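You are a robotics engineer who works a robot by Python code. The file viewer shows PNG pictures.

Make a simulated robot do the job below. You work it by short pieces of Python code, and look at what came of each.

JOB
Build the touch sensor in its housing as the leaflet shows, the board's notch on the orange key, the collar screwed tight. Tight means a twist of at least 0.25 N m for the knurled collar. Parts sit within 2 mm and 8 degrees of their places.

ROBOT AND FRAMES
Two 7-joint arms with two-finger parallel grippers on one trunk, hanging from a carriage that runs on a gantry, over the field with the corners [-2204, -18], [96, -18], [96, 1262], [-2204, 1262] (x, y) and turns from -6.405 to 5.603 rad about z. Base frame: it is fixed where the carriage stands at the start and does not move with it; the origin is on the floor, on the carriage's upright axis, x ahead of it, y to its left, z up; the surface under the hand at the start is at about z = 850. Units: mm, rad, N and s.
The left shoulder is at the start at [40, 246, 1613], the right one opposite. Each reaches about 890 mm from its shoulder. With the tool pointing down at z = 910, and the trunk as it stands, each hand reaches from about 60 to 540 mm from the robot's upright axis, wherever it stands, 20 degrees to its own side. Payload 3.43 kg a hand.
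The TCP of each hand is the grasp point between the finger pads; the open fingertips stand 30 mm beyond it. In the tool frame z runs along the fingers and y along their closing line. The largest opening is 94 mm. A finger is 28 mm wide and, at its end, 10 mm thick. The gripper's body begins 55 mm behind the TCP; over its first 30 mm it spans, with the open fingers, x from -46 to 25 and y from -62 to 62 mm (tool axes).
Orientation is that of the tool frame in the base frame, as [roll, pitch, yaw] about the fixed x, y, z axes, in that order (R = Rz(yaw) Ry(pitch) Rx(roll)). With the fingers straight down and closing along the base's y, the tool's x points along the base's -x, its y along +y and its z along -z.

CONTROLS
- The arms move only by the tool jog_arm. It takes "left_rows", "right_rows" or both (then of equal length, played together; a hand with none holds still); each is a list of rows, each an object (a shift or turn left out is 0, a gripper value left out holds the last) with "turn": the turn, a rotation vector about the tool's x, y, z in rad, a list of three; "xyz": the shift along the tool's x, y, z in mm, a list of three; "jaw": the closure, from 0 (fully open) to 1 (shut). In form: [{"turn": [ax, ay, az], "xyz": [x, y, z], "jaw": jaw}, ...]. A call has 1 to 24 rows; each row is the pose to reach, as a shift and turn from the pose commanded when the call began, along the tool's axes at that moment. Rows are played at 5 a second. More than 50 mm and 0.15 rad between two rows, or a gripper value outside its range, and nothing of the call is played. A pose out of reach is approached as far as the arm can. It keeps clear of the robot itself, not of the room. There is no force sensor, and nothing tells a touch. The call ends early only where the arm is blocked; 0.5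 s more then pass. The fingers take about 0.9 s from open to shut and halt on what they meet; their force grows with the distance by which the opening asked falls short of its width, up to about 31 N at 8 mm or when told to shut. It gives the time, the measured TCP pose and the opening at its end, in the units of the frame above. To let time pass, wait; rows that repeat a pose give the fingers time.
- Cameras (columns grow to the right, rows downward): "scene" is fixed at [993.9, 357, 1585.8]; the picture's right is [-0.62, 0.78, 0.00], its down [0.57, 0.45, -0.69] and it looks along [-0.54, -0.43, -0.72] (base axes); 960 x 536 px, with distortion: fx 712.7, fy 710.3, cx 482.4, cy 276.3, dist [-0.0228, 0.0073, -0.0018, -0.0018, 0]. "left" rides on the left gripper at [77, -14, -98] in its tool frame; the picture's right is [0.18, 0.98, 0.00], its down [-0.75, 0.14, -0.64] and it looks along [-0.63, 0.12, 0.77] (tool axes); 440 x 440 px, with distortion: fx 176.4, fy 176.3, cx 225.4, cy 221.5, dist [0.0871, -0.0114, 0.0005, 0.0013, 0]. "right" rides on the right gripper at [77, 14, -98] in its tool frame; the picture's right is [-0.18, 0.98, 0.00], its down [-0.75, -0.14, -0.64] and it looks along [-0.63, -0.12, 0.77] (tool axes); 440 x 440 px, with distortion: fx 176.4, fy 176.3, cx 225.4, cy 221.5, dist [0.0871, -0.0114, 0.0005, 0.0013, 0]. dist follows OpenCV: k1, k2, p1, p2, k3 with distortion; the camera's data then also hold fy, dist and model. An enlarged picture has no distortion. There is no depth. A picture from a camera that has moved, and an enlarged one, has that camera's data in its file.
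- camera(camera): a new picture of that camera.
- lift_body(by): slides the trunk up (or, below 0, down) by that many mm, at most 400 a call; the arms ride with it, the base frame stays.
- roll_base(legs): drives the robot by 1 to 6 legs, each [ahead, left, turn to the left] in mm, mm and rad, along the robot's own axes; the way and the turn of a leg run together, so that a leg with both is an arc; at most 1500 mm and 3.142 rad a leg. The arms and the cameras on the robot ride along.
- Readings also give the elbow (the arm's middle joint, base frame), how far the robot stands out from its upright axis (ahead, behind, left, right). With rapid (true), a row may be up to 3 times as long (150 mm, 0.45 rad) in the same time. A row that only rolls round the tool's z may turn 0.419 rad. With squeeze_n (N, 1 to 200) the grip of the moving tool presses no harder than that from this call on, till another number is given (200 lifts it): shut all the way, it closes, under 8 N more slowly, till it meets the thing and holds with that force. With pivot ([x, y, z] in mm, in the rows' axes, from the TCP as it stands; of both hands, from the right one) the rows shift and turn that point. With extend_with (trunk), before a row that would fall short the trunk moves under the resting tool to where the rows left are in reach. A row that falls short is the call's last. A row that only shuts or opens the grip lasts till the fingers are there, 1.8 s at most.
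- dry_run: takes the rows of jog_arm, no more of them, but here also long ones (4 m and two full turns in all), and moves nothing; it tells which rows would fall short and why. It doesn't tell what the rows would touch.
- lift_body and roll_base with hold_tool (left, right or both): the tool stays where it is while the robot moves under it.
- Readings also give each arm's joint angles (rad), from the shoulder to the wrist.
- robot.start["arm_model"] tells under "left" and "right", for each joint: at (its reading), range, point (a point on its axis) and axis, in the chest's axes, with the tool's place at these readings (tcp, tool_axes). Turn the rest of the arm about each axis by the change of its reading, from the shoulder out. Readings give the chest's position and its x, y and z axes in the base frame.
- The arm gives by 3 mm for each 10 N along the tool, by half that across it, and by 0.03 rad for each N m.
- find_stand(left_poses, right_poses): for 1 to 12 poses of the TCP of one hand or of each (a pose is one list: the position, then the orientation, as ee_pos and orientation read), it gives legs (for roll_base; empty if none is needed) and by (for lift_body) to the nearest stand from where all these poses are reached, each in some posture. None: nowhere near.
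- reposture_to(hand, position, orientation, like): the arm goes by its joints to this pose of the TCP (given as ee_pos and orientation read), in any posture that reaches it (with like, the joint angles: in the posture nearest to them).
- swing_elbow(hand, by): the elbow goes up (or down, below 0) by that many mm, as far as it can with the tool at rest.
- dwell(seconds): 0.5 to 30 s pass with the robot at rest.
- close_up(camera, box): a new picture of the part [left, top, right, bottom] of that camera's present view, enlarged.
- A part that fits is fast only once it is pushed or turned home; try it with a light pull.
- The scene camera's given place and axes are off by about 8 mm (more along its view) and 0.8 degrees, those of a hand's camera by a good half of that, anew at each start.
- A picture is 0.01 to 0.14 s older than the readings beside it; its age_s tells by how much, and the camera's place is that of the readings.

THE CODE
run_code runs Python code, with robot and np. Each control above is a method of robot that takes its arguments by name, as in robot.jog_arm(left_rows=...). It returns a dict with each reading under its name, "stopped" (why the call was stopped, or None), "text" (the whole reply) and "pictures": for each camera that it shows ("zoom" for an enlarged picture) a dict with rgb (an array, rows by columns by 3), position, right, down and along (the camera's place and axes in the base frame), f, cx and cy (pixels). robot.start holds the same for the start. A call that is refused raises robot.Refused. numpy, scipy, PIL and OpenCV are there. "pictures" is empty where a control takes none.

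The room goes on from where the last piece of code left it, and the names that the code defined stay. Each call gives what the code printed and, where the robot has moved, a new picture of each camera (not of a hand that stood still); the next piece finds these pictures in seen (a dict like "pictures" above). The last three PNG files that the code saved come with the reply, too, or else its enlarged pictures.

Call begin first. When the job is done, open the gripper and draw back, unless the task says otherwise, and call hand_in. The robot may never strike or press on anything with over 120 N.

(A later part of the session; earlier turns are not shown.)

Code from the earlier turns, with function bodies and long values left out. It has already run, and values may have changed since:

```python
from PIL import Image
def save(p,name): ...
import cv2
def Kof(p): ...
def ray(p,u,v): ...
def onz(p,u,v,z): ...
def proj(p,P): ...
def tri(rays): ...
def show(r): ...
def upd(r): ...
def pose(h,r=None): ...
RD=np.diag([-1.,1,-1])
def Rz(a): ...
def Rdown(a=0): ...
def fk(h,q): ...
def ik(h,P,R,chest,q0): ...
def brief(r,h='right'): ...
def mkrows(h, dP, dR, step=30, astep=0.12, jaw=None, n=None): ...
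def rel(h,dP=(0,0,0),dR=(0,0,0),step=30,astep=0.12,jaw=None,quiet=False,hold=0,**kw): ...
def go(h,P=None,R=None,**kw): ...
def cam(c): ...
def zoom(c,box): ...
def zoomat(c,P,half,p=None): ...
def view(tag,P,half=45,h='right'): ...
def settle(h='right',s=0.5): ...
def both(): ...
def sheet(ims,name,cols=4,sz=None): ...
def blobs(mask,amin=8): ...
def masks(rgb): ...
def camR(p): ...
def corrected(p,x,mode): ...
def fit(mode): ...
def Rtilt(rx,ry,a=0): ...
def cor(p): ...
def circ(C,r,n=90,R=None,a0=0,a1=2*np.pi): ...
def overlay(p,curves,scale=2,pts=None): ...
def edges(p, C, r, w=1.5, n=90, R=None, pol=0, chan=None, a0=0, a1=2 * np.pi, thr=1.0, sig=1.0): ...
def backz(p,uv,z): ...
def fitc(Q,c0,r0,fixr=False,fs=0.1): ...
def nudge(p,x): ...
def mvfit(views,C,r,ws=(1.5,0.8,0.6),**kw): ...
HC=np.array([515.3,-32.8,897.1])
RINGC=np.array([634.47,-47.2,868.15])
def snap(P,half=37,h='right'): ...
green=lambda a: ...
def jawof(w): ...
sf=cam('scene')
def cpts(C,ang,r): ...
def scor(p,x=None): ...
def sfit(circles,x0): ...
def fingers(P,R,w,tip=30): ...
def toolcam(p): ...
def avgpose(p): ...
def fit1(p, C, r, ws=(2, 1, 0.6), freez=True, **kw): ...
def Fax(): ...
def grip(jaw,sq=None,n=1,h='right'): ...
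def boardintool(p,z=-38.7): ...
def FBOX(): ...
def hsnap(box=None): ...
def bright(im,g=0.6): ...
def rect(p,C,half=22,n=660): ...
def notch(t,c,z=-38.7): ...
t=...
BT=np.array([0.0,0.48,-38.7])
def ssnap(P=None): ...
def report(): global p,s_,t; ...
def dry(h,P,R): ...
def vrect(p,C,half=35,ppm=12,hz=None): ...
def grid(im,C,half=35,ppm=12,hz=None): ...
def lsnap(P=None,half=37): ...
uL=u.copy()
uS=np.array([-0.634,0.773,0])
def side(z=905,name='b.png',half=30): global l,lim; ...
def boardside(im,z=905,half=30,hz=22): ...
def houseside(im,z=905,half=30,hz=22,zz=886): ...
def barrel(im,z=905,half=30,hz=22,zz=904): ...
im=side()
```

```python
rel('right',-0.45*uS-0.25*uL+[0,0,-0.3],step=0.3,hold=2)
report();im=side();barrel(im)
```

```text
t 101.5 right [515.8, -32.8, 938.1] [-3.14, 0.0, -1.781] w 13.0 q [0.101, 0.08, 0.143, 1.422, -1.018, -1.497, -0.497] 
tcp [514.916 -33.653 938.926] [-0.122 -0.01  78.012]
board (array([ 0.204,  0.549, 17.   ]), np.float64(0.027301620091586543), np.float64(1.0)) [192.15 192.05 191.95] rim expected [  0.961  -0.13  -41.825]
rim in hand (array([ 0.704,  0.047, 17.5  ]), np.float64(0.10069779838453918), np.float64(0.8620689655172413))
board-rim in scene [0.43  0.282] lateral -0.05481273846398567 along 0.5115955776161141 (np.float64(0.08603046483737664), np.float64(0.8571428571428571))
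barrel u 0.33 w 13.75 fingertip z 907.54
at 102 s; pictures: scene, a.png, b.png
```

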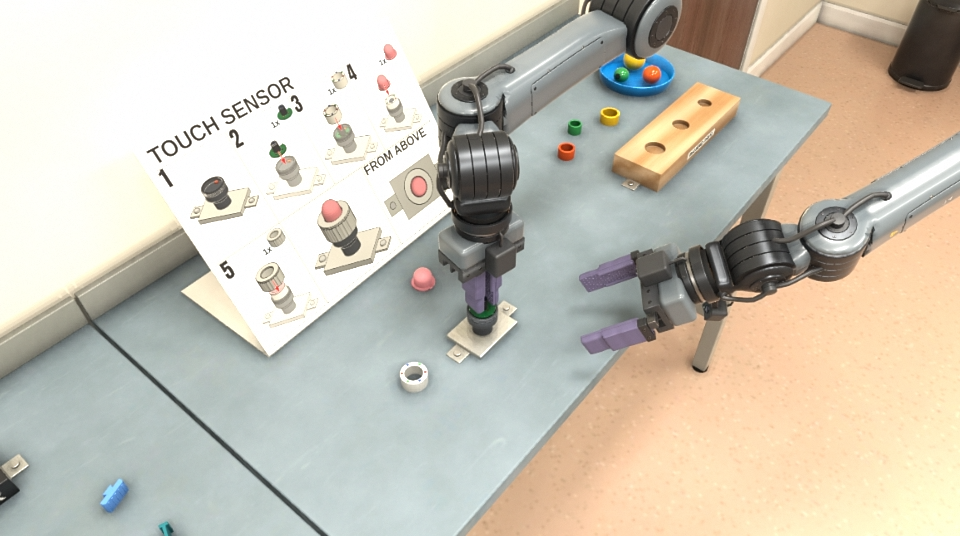

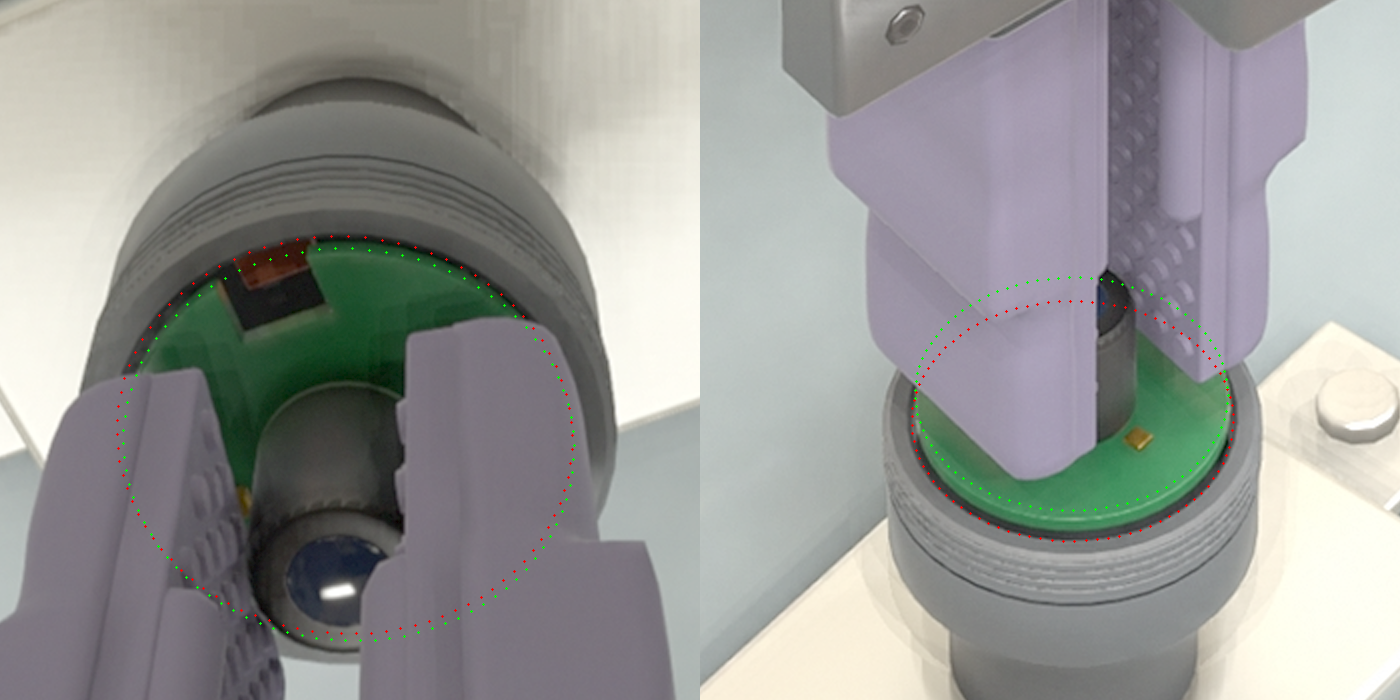

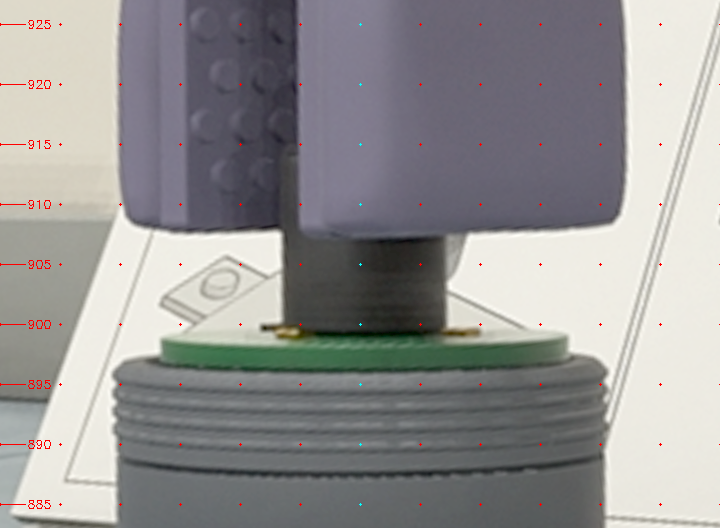

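```python
rel('right',-0.05*uS-0.25*uL+[0,0,-1.0],step=0.3,hold=2)
report();im=side();barrel(im)
```

```text
t 103.3 right [515.5, -33.7, 937.7] [-3.14, 0.0, -1.781] w 13.0 q [0.101, 0.084, 0.138, 1.419, -1.014, -1.492, -0.496] 
tcp [515.736 -33.914 938.383] [-0.089 -0.043 78.042]
board (array([ 0.479,  0.469, 17.   ]), np.float64(0.12289179318803178), np.float64(0.6666666666666666)) [191.65 191.7  191.55] rim expected [  1.014   0.721 -41.281]
rim in hand (array([ 0.956,  0.165, 17.5  ]), np.float64(0.04911768982744036), np.float64(0.8775510204081632))
board-rim in scene [0.703 0.848] lateral 0.20926223105018635 along 1.080921413095801 (np.float64(0.18546009391373985), np.float64(0.6774193548387096))
barrel u 0.38 w 13.83 fingertip z 906.46
at 104 s; pictures: scene, a.png, b.png
```

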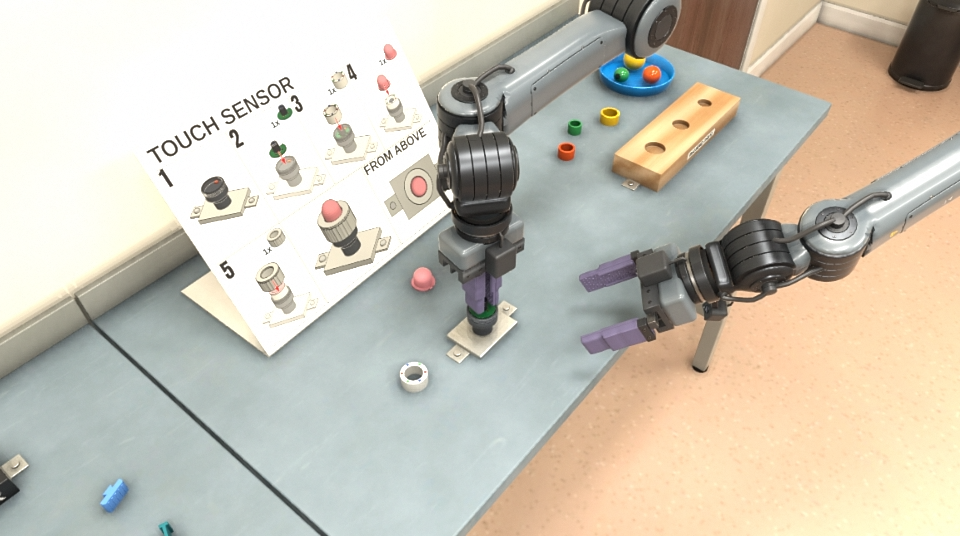

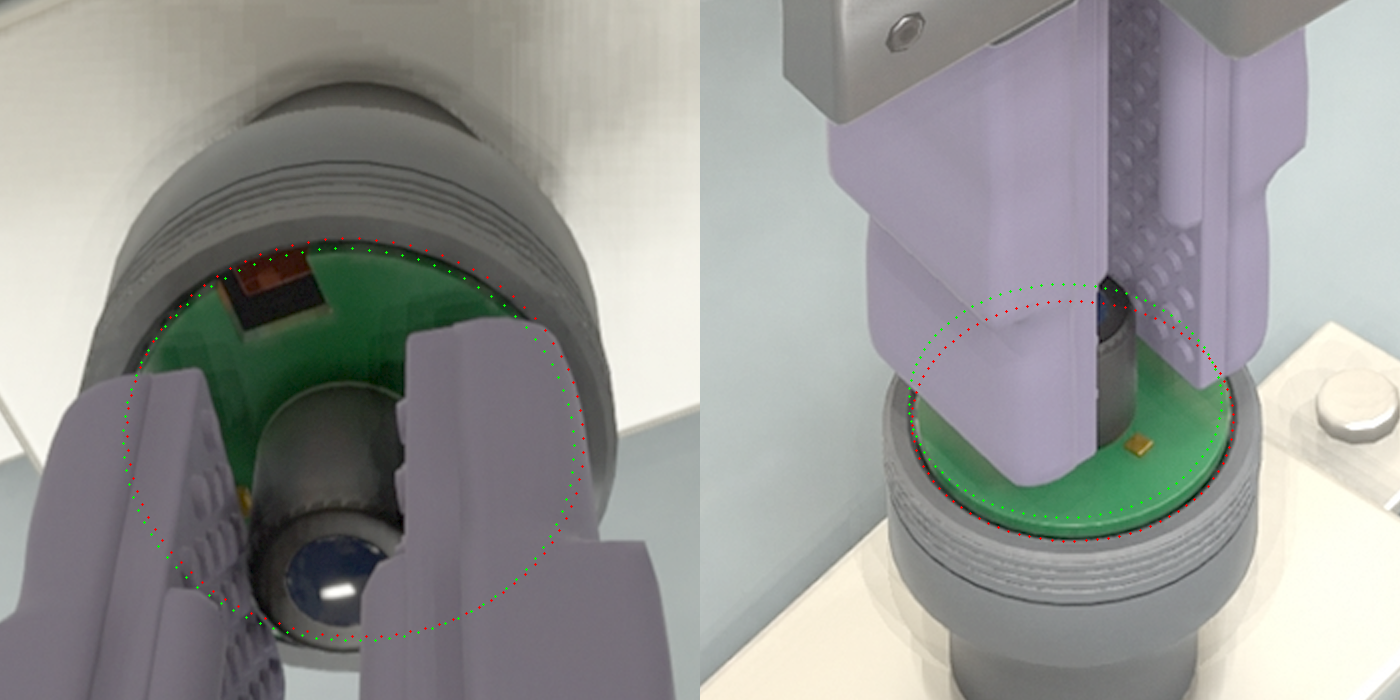

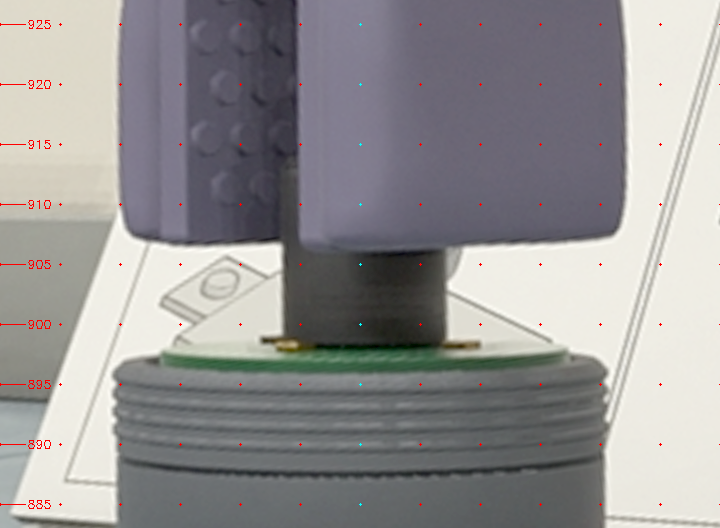

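```python
rel('right',-0.15*uL+[0,0,-3.5],step=0.5,hold=2)
report();im=side();barrel(im,zz=900)
Image.fromarray(bright(rect(t,BT+[-5,0,0],15,750),0.5)).save('c.png')
```

```text
t 105.9 right [516.0, -33.6, 933.6] [-3.14, 0.0, -1.781] w 13.0 q [0.103, 0.094, 0.122, 1.408, -1.002, -1.478, -0.494] 
tcp [515.451 -33.301 934.518] [-0.15  -0.064 77.98 ]
board (array([ 1.079,  0.259, 17.   ]), np.float64(0.05829802154408803), np.float64(0.86)) [190.   190.5  190.45] rim expected [  0.486   0.347 -37.417]
rim in hand (array([-0.016,  0.503, 17.5  ]), np.float64(0.04000570520803848), np.float64(0.9591836734693877))
board-rim in scene [-1.367 -1.209] lateral -0.06805035447391922 along -1.8233598868752345 (np.float64(0.1088994181999734), np.float64(0.925))
barrel u -0.46 w 13.67 fingertip z 903.46
at 106 s; pictures: scene, right, a.png, b.png, c.png
```

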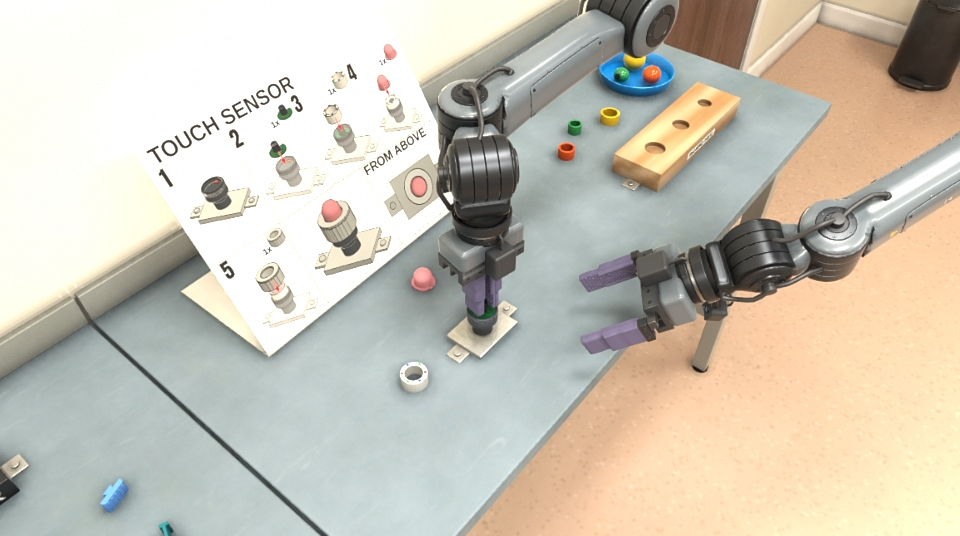

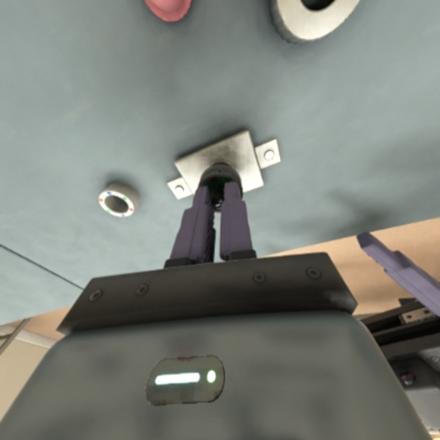

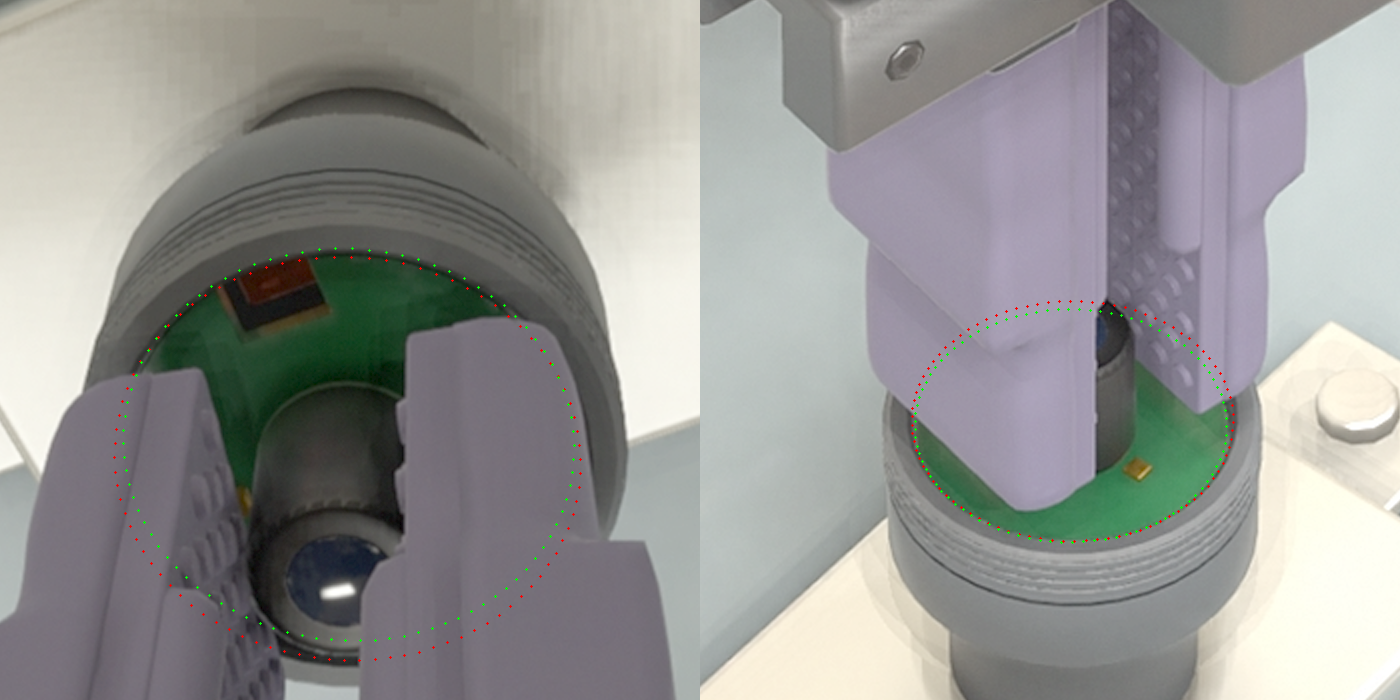

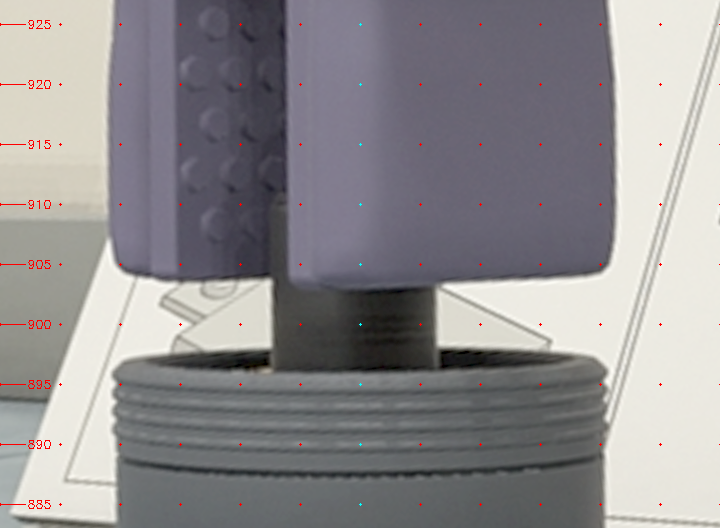

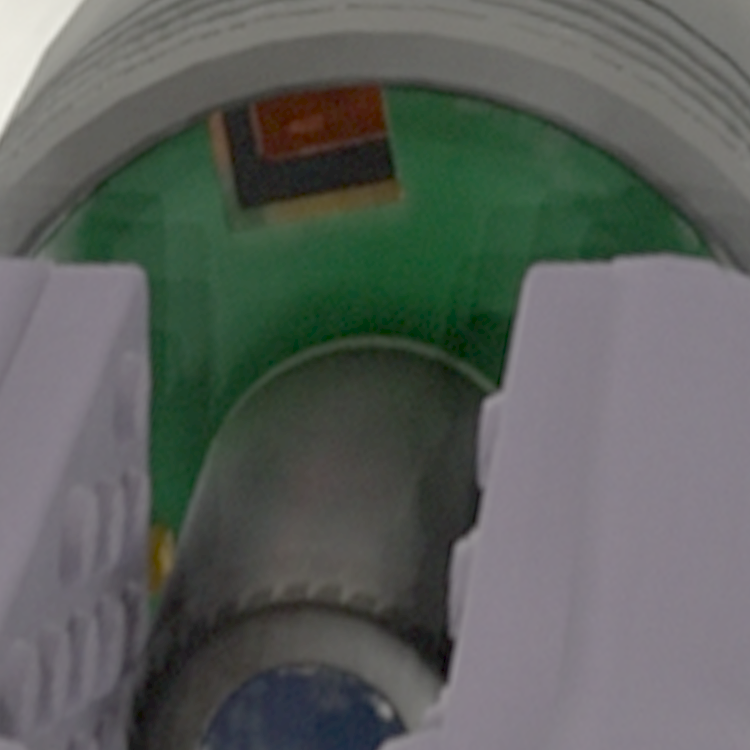

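```python
rel('right',0.3*uL,[0,0,-0.008],hold=1)
rel('right',[0,0,-2.6],step=0.5,hold=2)
report();im=side();barrel(im,zz=899)
Image.fromarray(bright(rect(t,BT+[-5,0,0],15,750),0.5)).save('c.png')
```

```text
t 106.9 right [516.0, -33.6, 933.6] [-3.141, -0.002, -1.79] w 13.0 q [0.103, 0.093, 0.122, 1.408, -0.998, -1.478, -0.489] 
t 108.6 right [515.8, -33.5, 932.3] [-3.141, -0.003, -1.79] w 13.0 q [0.099, 0.099, 0.11, 1.407, -0.99, -1.47, -0.487] 
tcp [515.671 -32.77  932.563] [-0.184  0.079 77.497]
board (array([ 1.73 , -0.434, 17.   ]), np.float64(0.0661656854997581), np.float64(0.8857142857142857)) [186.25 187.45 187.7 ] rim expected [ -0.008   0.41  -35.462]
rim in hand (array([-0.191, -0.047, 17.5  ]), np.float64(0.03277291421288808), np.float64(0.9347826086956522))
board-rim in scene [-2.528 -2.034] lateral 0.03098677768490111 along -3.243665264935941 (np.float64(0.0789362633679147), np.float64(1.0))
barrel u -0.29 w 13.83 fingertip z 901.54
at 109 s; pictures: scene, a.png, b.png, c.png
```

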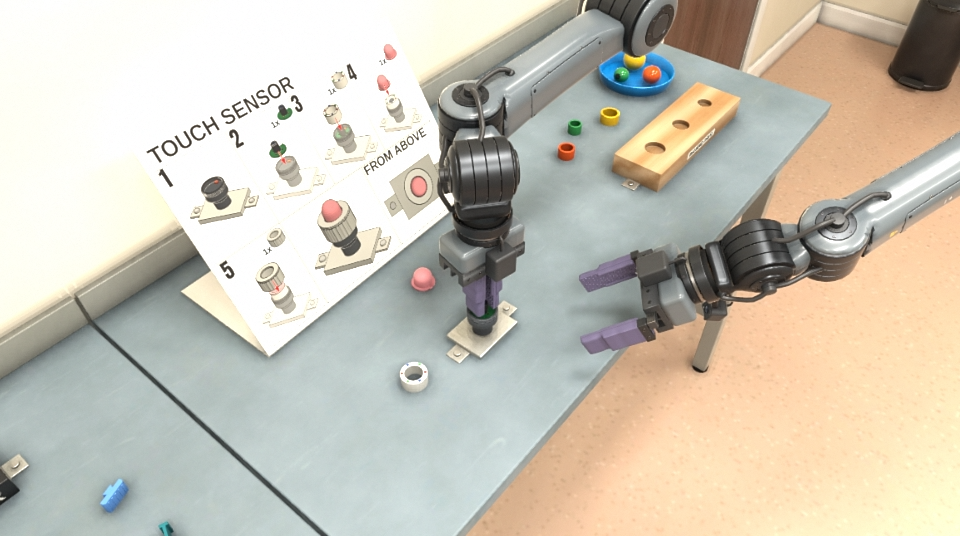

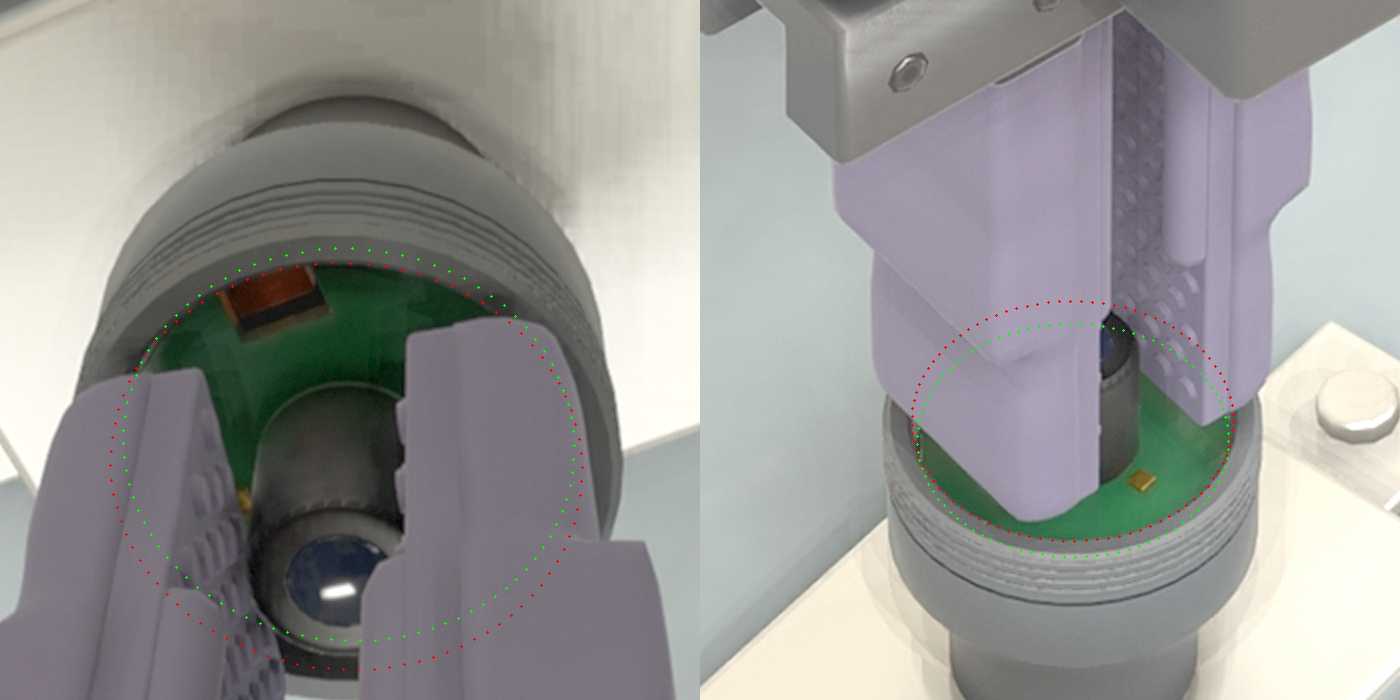

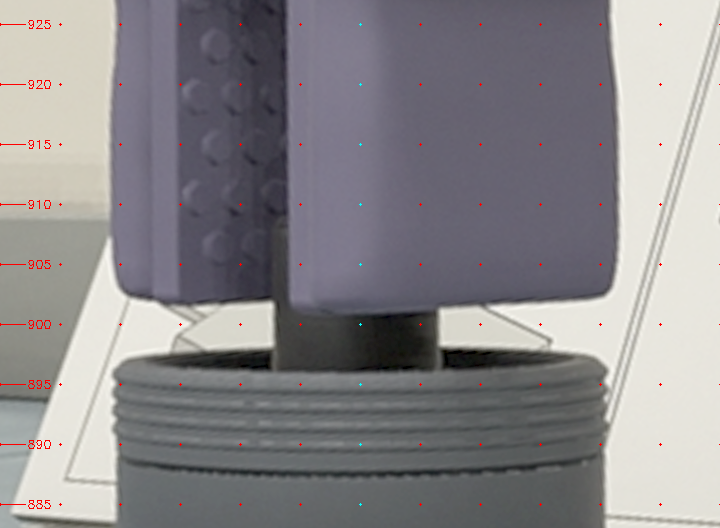

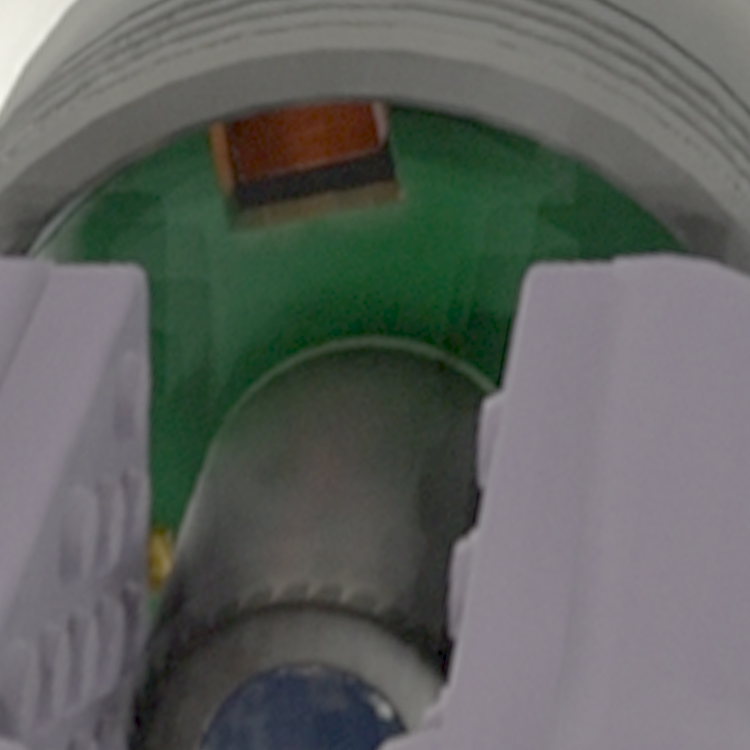

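```python
rel('right',0.1*uL+[0,0,-1.5],step=0.4,hold=2);settle();barrel(side(),zz=899)
rel('right',[0,0,-1.2],step=0.4,hold=2)
report();im=side();barrel(im,zz=899)
Image.fromarray(bright(rect(t,BT+[-5,0,0],15,750),0.5)).save('c.png')
```

```text
t 110.4 right [515.6, -33.3, 930.8] [-3.141, -0.003, -1.789] w 13.0 q [0.101, 0.105, 0.105, 1.4, -0.984, -1.463, -0.487] 
barrel u -0.29 w 13.83 fingertip z 899.54
t 112.0 right [515.7, -33.3, 930.8] [-3.141, -0.003, -1.789] w 13.0 q [0.101, 0.106, 0.103, 1.4, -0.984, -1.461, -0.487] 
tcp [515.034 -33.472 930.865] [-0.193  0.072 77.529]
board (array([ 3.058, -1.28 , 17.   ]), np.float64(0.04591335308247224), np.float64(0.7272727272727273)) [216.05 184.45 183.45] rim expected [  0.81   -0.057 -33.763]
rim in hand (array([-0.   ,  0.105, 17.5  ]), np.float64(0.049440202335073735), np.float64(0.6470588235294118))
board-rim in scene [-3.48  -2.978] lateral -0.09583911796516109 along -4.577771090985018 (np.float64(0.06235092628286765), np.float64(1.0))
barrel u -0.38 w 13.83 fingertip z 899.54
at 113 s; pictures: scene, a.png, b.png, c.png
```

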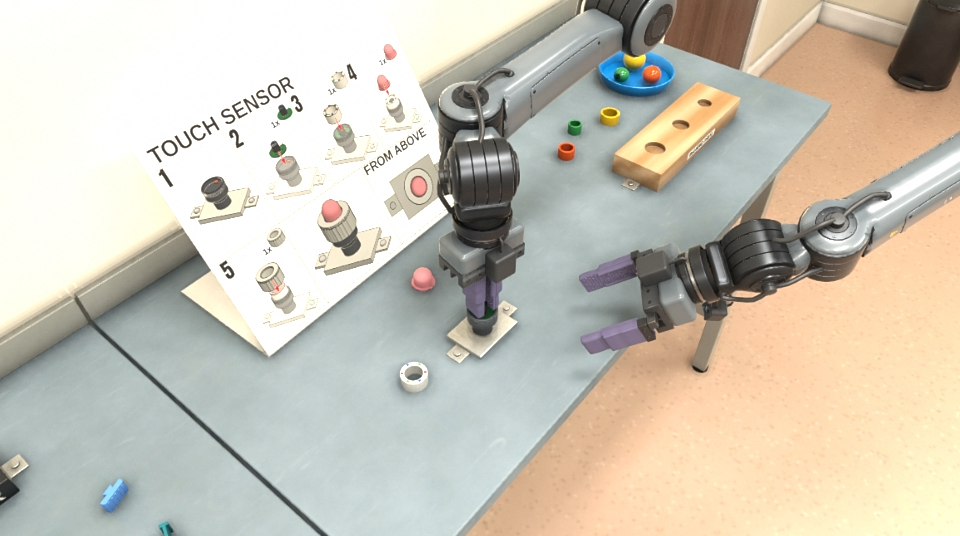

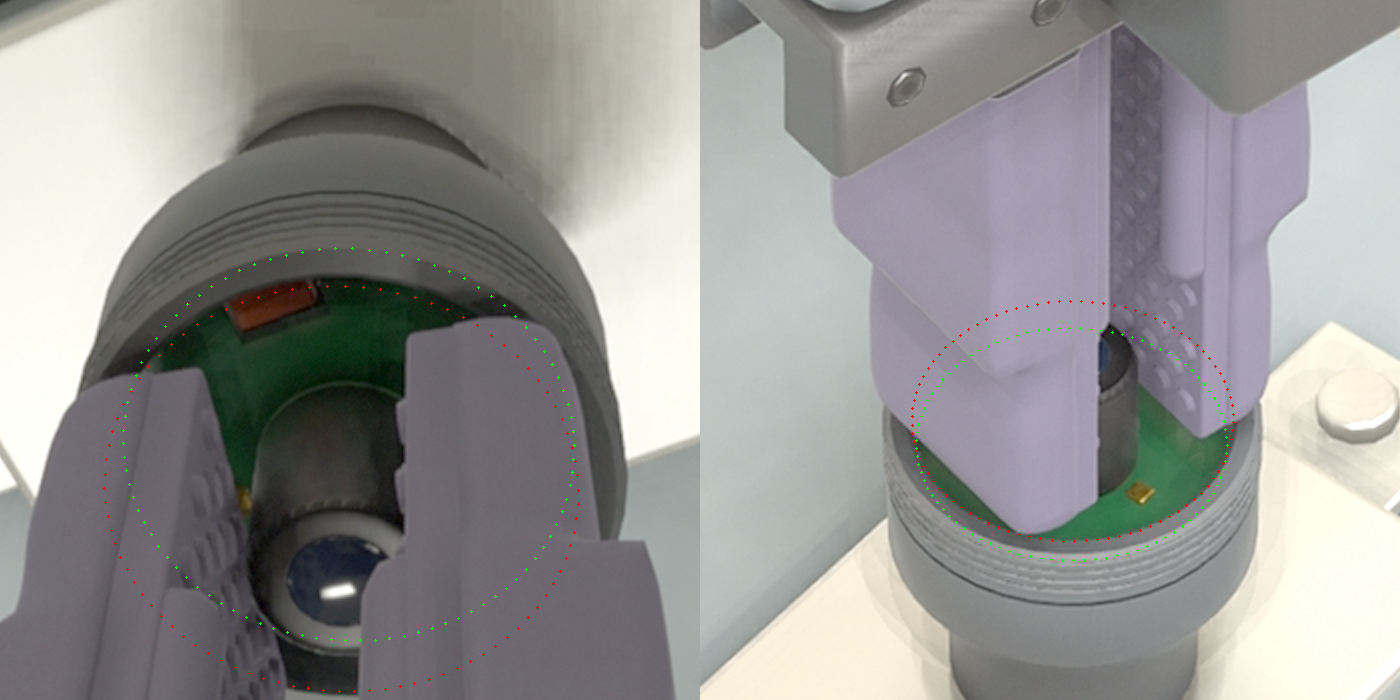

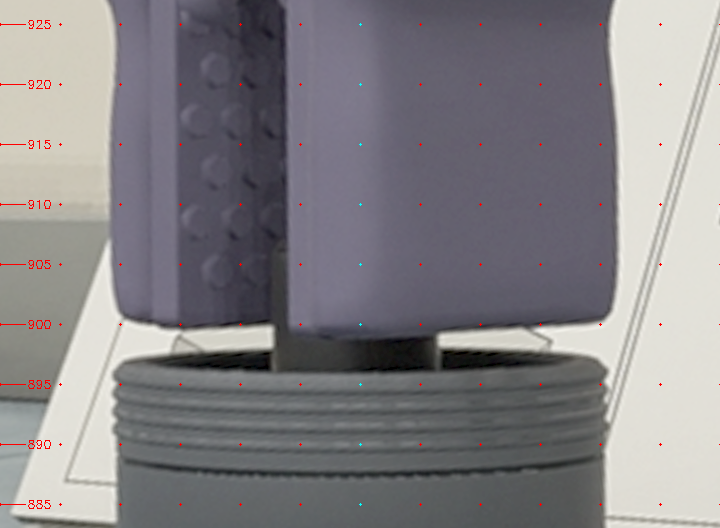

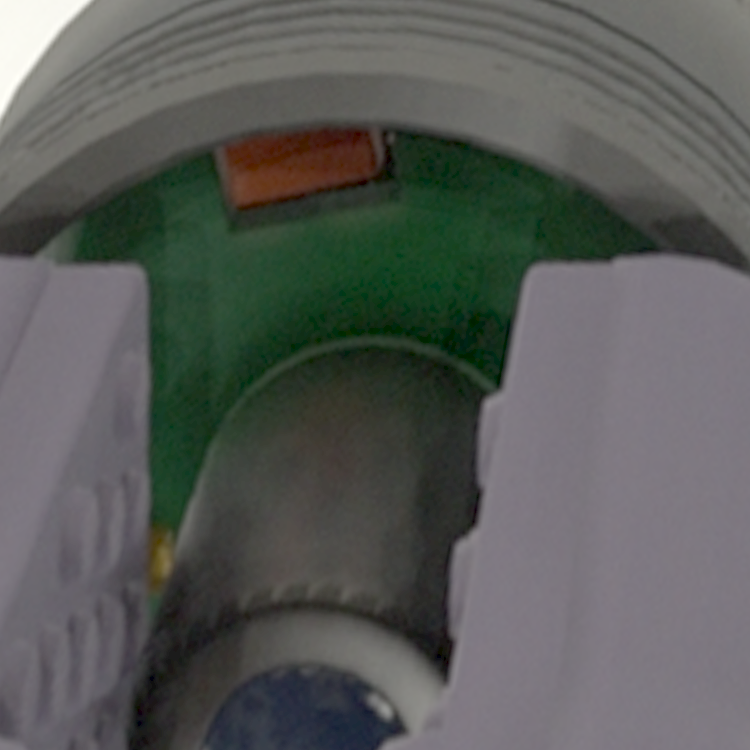

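```python
rel('right',[0,0,-1.5],step=0.5,hold=2);settle();barrel(side(),zz=899)
rel('right',[0,0,2.2],step=1,hold=1)
grip(jawof(30),n=3)
rel('right',[0,0,45],step=10)
grip(jawof(70))
p=hsnap([170,110,270,210]);s_=ssnap();im=side()
Image.fromarray(np.hstack([bright(cv2.resize(p['rgb'],(700,700),interpolation=cv2.INTER_CUBIC)),bright(overlay(s_,[circ(HC-[0,0,6.3],17)],2)[300:1000,650:1350])])).save('a.png')
```

```text
t 113.6 right [516.0, -33.5, 930.7] [-3.141, -0.003, -1.789] w 13.0 q [0.103, 0.106, 0.103, 1.396, -0.984, -1.461, -0.487] 
barrel u -0.5 w 13.75 fingertip z 899.46
t 115.0 right [516.0, -33.5, 930.7] [-3.141, -0.003, -1.789] w 13.0 q [0.103, 0.106, 0.103, 1.398, -0.984, -1.461, -0.487] 
t 116.2 right [514.7, -33.8, 930.4] [-3.141, -0.003, -1.789] w 29.6 q [0.101, 0.108, 0.101, 1.396, -0.983, -1.457, -0.487] 
t 117.6 right [515.4, -33.4, 974.3] [-3.141, -0.002, -1.789] w 29.6 q [0.112, -0.056, 0.307, 1.529, -1.105, -1.67, -0.552] 
t 118.6 right [515.3, -33.4, 974.2] [-3.141, -0.003, -1.789] w 69.8 q [0.112, -0.056, 0.307, 1.529, -1.105, -1.67, -0.552]
at 119 s; pictures: scene, right, b.png, a.png
```

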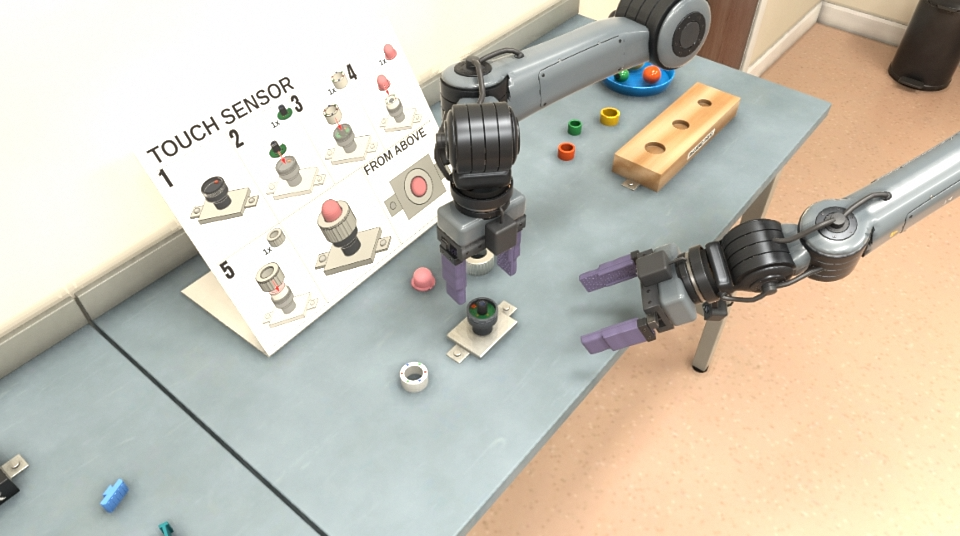

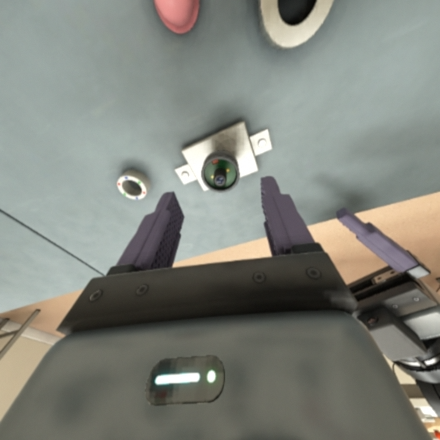

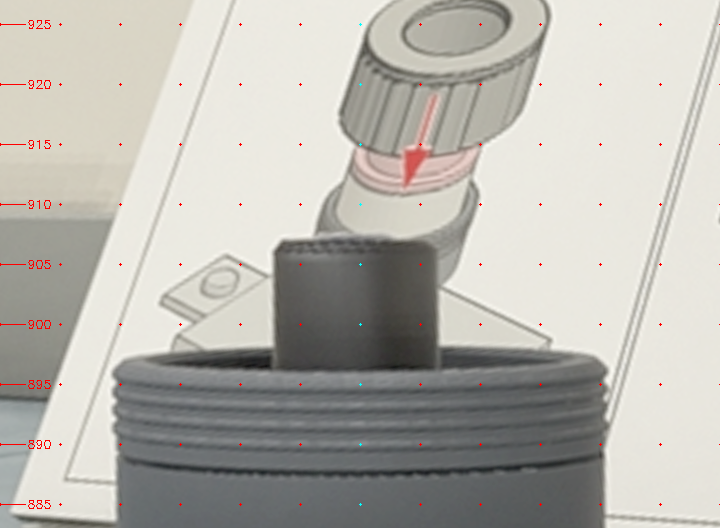

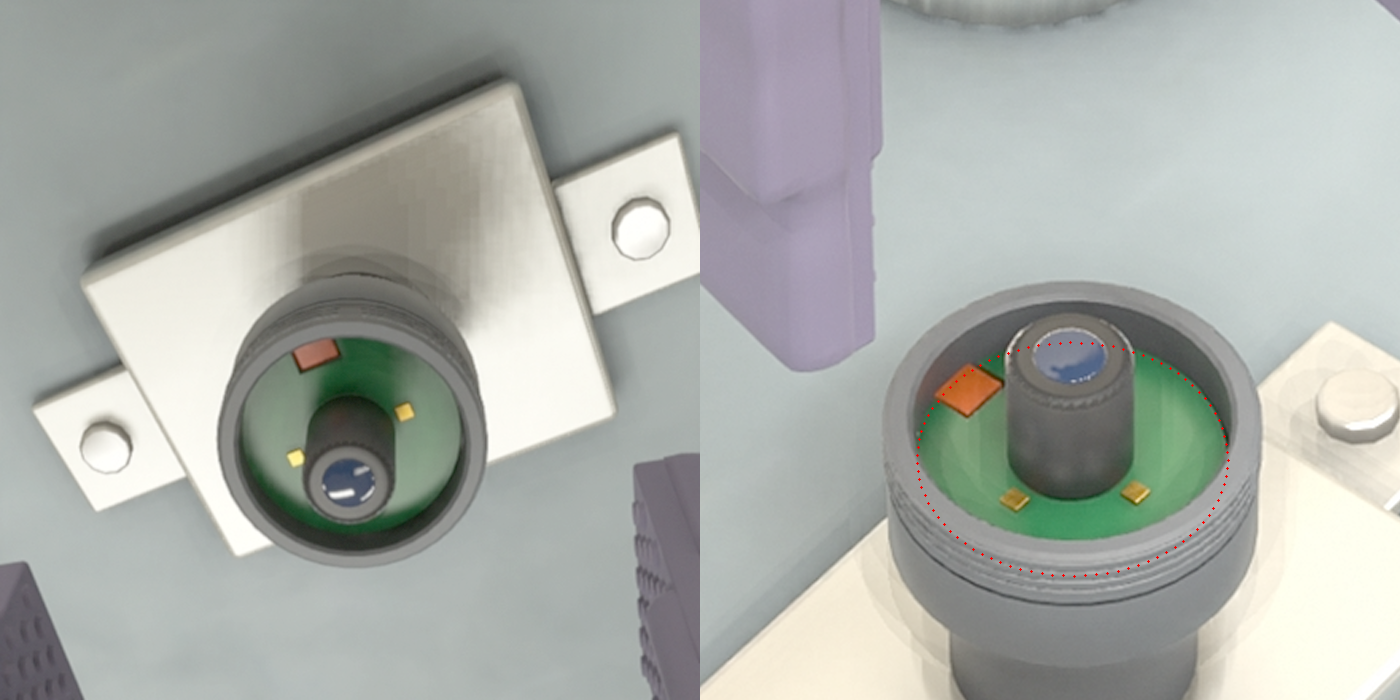

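```python
z3=zoom('scene',[270,85,430,175]);save(z3,'a.png')
# leaflet plane from its corners
A=onz(scor(sf),269,356,850);B=onz(scor(sf),470,196,850);print(A,B)
im=cv2.resize(z3['rgb'][60:500,250:700],None,fx=2,fy=2,interpolation=cv2.INTER_CUBIC);Image.fromarray(bright(im,1.8)).save('a.png')
im=cv2.resize(z3['rgb'][0:330,620:960],None,fx=2.6,fy=2.6,interpolation=cv2.INTER_CUBIC);Image.fromarray(bright(im,1.8)).save('b.png')
```

```text
[ 725.154 -222.876  850.   ] [ 303.797 -231.474  850.   ]
at 119 s; pictures: a.png, b.png
```

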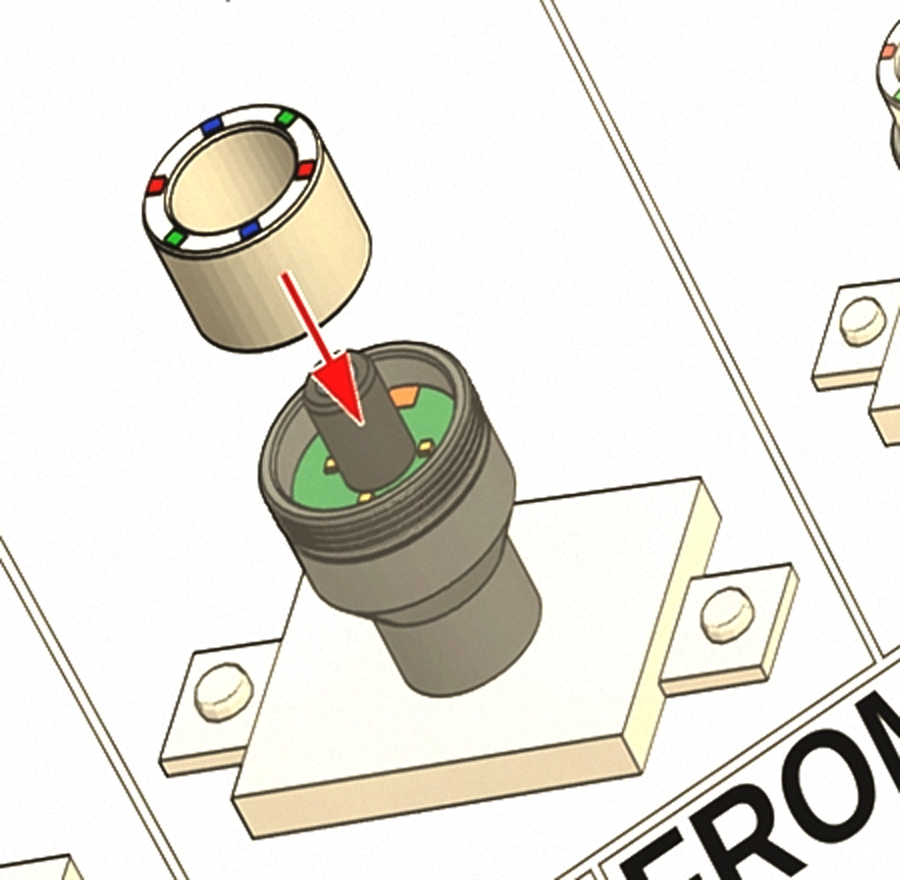

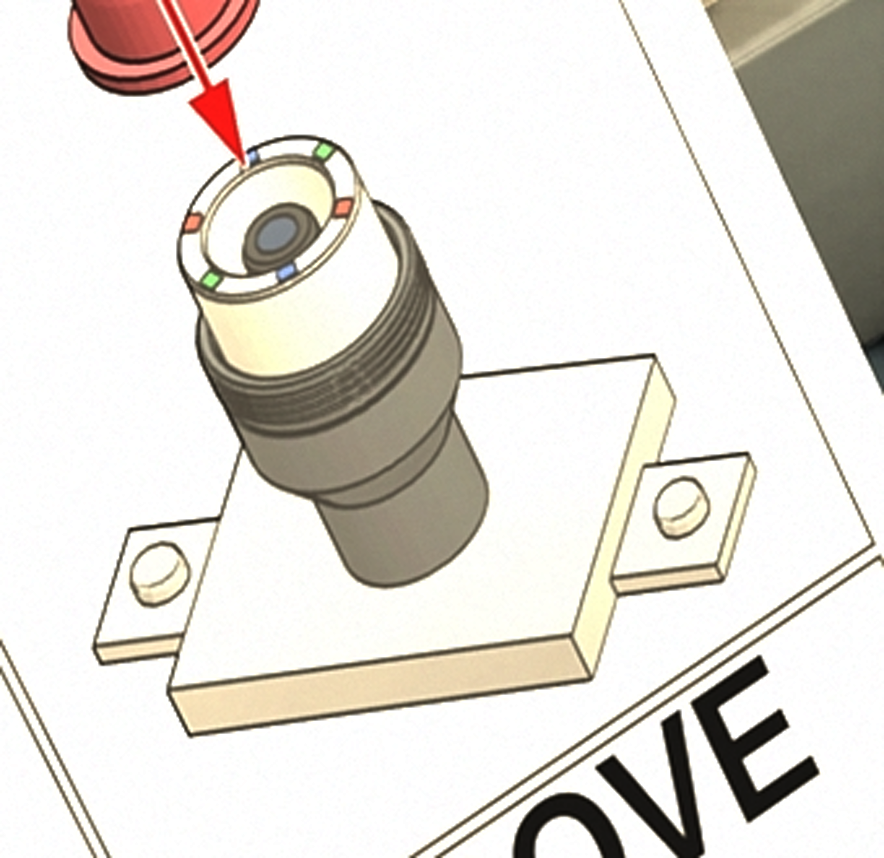

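```python
go('right',[RINGC[0],RINGC[1],960],Rdown(0),step=25,jaw=jawof(56))
settle();go('right',[RINGC[0],RINGC[1],915],Rdown(0),step=12)
def ringintool(z):
    global p,t
    p=hsnap();P,R=avgpose(p);F=R@RD;t=toolcam(p);ex=F.T@(RINGC-P)
    if z is not None: ex=np.array([0,0,z])
    C,med,n=fit1(t,ex,11.96,pol=1);print('tcp',P,'ring expected',ex,'fit',C,med,n)
    m=masks(t['rgb']);an=[]
    for c,off in zip('rgb',(0,60,120)):
        for b in blobs(m[c],40):
            Q=backz(t,[b[:2]],C[2]+0.6)[0]-C
            if 13<np.linalg.norm(Q[:2])<16: an.append((np.degrees(np.arctan2(Q[1],Q[0]))-off+90)%180-90)
    print('red angle in F',np.round(an,1))
    return C
C=ringintool(None)
d=Fax()@[C[0],C[1],0]
rel('right',[d[0],d[1],C[2]+21],step=6,hold=1)
C=ringintool(None)
Image.fromarray(overlay(t,[circ(C,11.96),circ(C,17.1)],2)).save('a.png')
```

```text
t 122.0 right [633.9, -48.3, 962.8] [3.14, 0.007, 3.14] w 55.8 q [0.384, 0.056, 0.079, 1.117, -0.314, -1.492, 0.222] 
t 123.6 right [634.5, -46.5, 915.7] [3.14, 0.002, -3.138] w 55.8 q [0.429, 0.077, 0.024, 0.918, -0.276, -1.339, 0.209] 
tcp [633.808 -46.553 916.052] ring expected [  0.479  -0.73  -47.903] fit [ -0.245  -0.091 -47.536] 0.020834169153728155 86
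red angle in F [-46.6 -46.2 -46.4 -46.4 -46.1 -46.5]
t 125.4 right [635.1, -47.9, 888.3] [3.14, 0.002, -3.14] w 55.8 q [0.473, 0.084, -0.005, 0.778, -0.244, -1.239, 0.195] 
tcp [634.565 -47.727 889.192] ring expected [ -0.17    0.497 -21.042] fit [ -0.609   0.832 -21.11 ] 0.026694695667571544 79
red angle in F [-46.6 -47.3 -46.5 -46.1 -49.8]
at 126 s; pictures: scene, right, a.png
```

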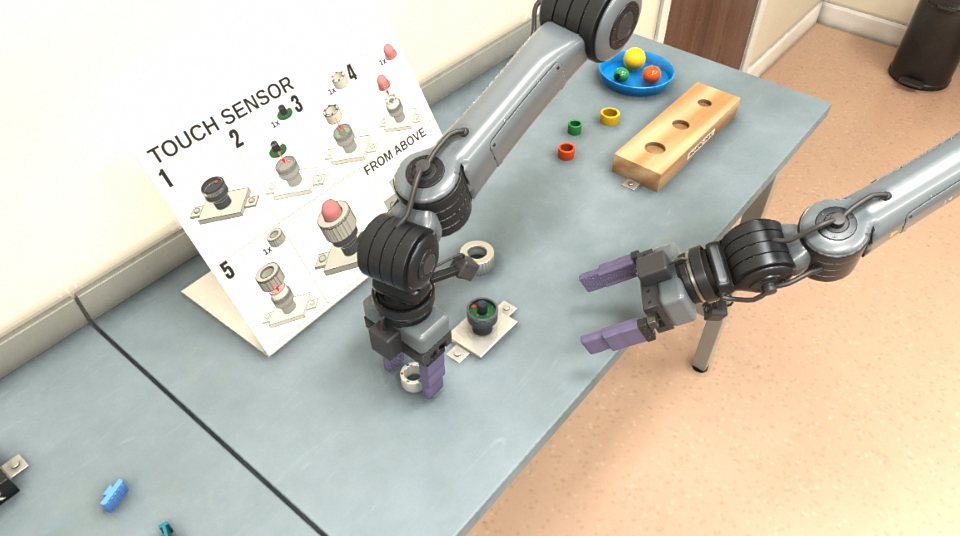

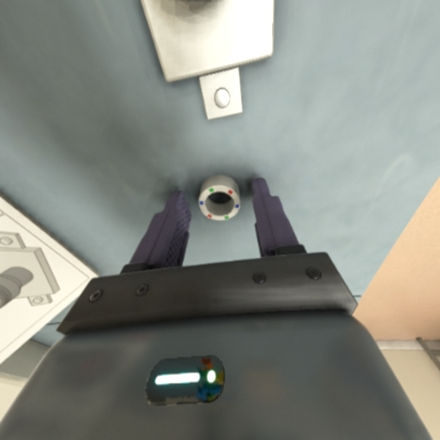

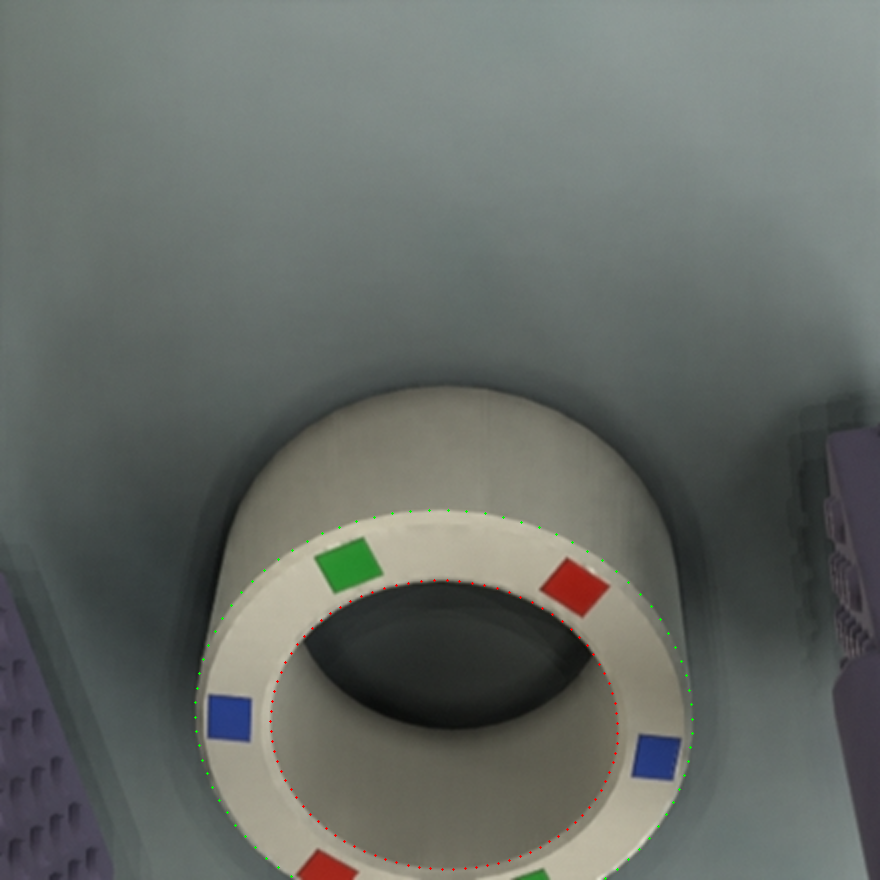

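```python
def FBOX(): return [182,152,256,226]
rel('right',Fax()@[-0.3,0.3,0])
grip(1,15,3)
C=ringintool(-21)
rel('right',[0,0,25],step=8);C=ringintool(-21)
go('right',[620,-45,965],step=20)
yawR=np.radians(46.4)
go('right',[HC[0],HC[1],965],Rdown(yawR),step=20,astep=0.1)
settle()
go('right',[HC[0],HC[1],950],Rdown(yawR),step=6)
C=ringintool(-21);RT=C.copy()
im=side(z=912);s_=ssnap()
Image.fromarray(np.hstack([bright(overlay(t,[circ(C,11.96)],2))[50:750,100:800],bright(overlay(s_,[circ(HC,17.5)],2)[200:900,650:1350],1)])).save('a.png')
```

```text
t 126.3 right [634.9, -46.0, 888.6] [3.14, 0.002, -3.138] w 55.8 q [0.469, 0.084, -0.005, 0.784, -0.246, -1.241, 0.195] 
t 128.0 right [634.8, -46.2, 888.8] [-3.137, -0.001, -3.139] w 33.3 q [0.473, 0.084, -0.012, 0.778, -0.241, -1.244, 0.197] 
tcp [634.422 -46.48  889.129] ring expected [  0   0 -21] fit [ -2.114   1.186 -16.349] 0.07479094104066153 83
red angle in F [-44.7 -47.5 -45.8 -48.2]
t 129.8 right [634.5, -46.1, 914.6] [-3.137, -0.001, -3.139] w 33.3 q [0.433, 0.079, 0.016, 0.911, -0.267, -1.34, 0.209] 
tcp [634.115 -46.101 915.198] ring expected [  0   0 -21] fit [ -2.401   1.269 -16.006] 0.08123551436163723 82
red angle in F [-44.7 -47.1 -45.9 -49.7]
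t 131.3 right [620.2, -46.4, 963.9] [-3.137, -0.001, -3.139] w 33.3 q [0.34, 0.047, 0.086, 1.187, -0.319, -1.529, 0.218] 
t 133.5 right [514.0, -32.5, 964.9] [-3.141, 0.004, -2.333] w 33.3 q [0.054, -0.026, 0.22, 1.56, -0.77, -1.62, -0.258] 
t 135.0 right [515.7, -31.4, 948.9] [3.14, 0.004, -2.326] w 33.3 q [0.054, 0.01, 0.176, 1.511, -0.752, -1.564, -0.239] 
tcp [514.964 -31.471 949.595] ring expected [  0   0 -21] fit [ -2.192   1.109 -16.188] 0.07153538138087256 86
red angle in F [-44.6 -47.3 -45.6 -50.5]
at 135 s; pictures: scene, right, b.png, a.png
```

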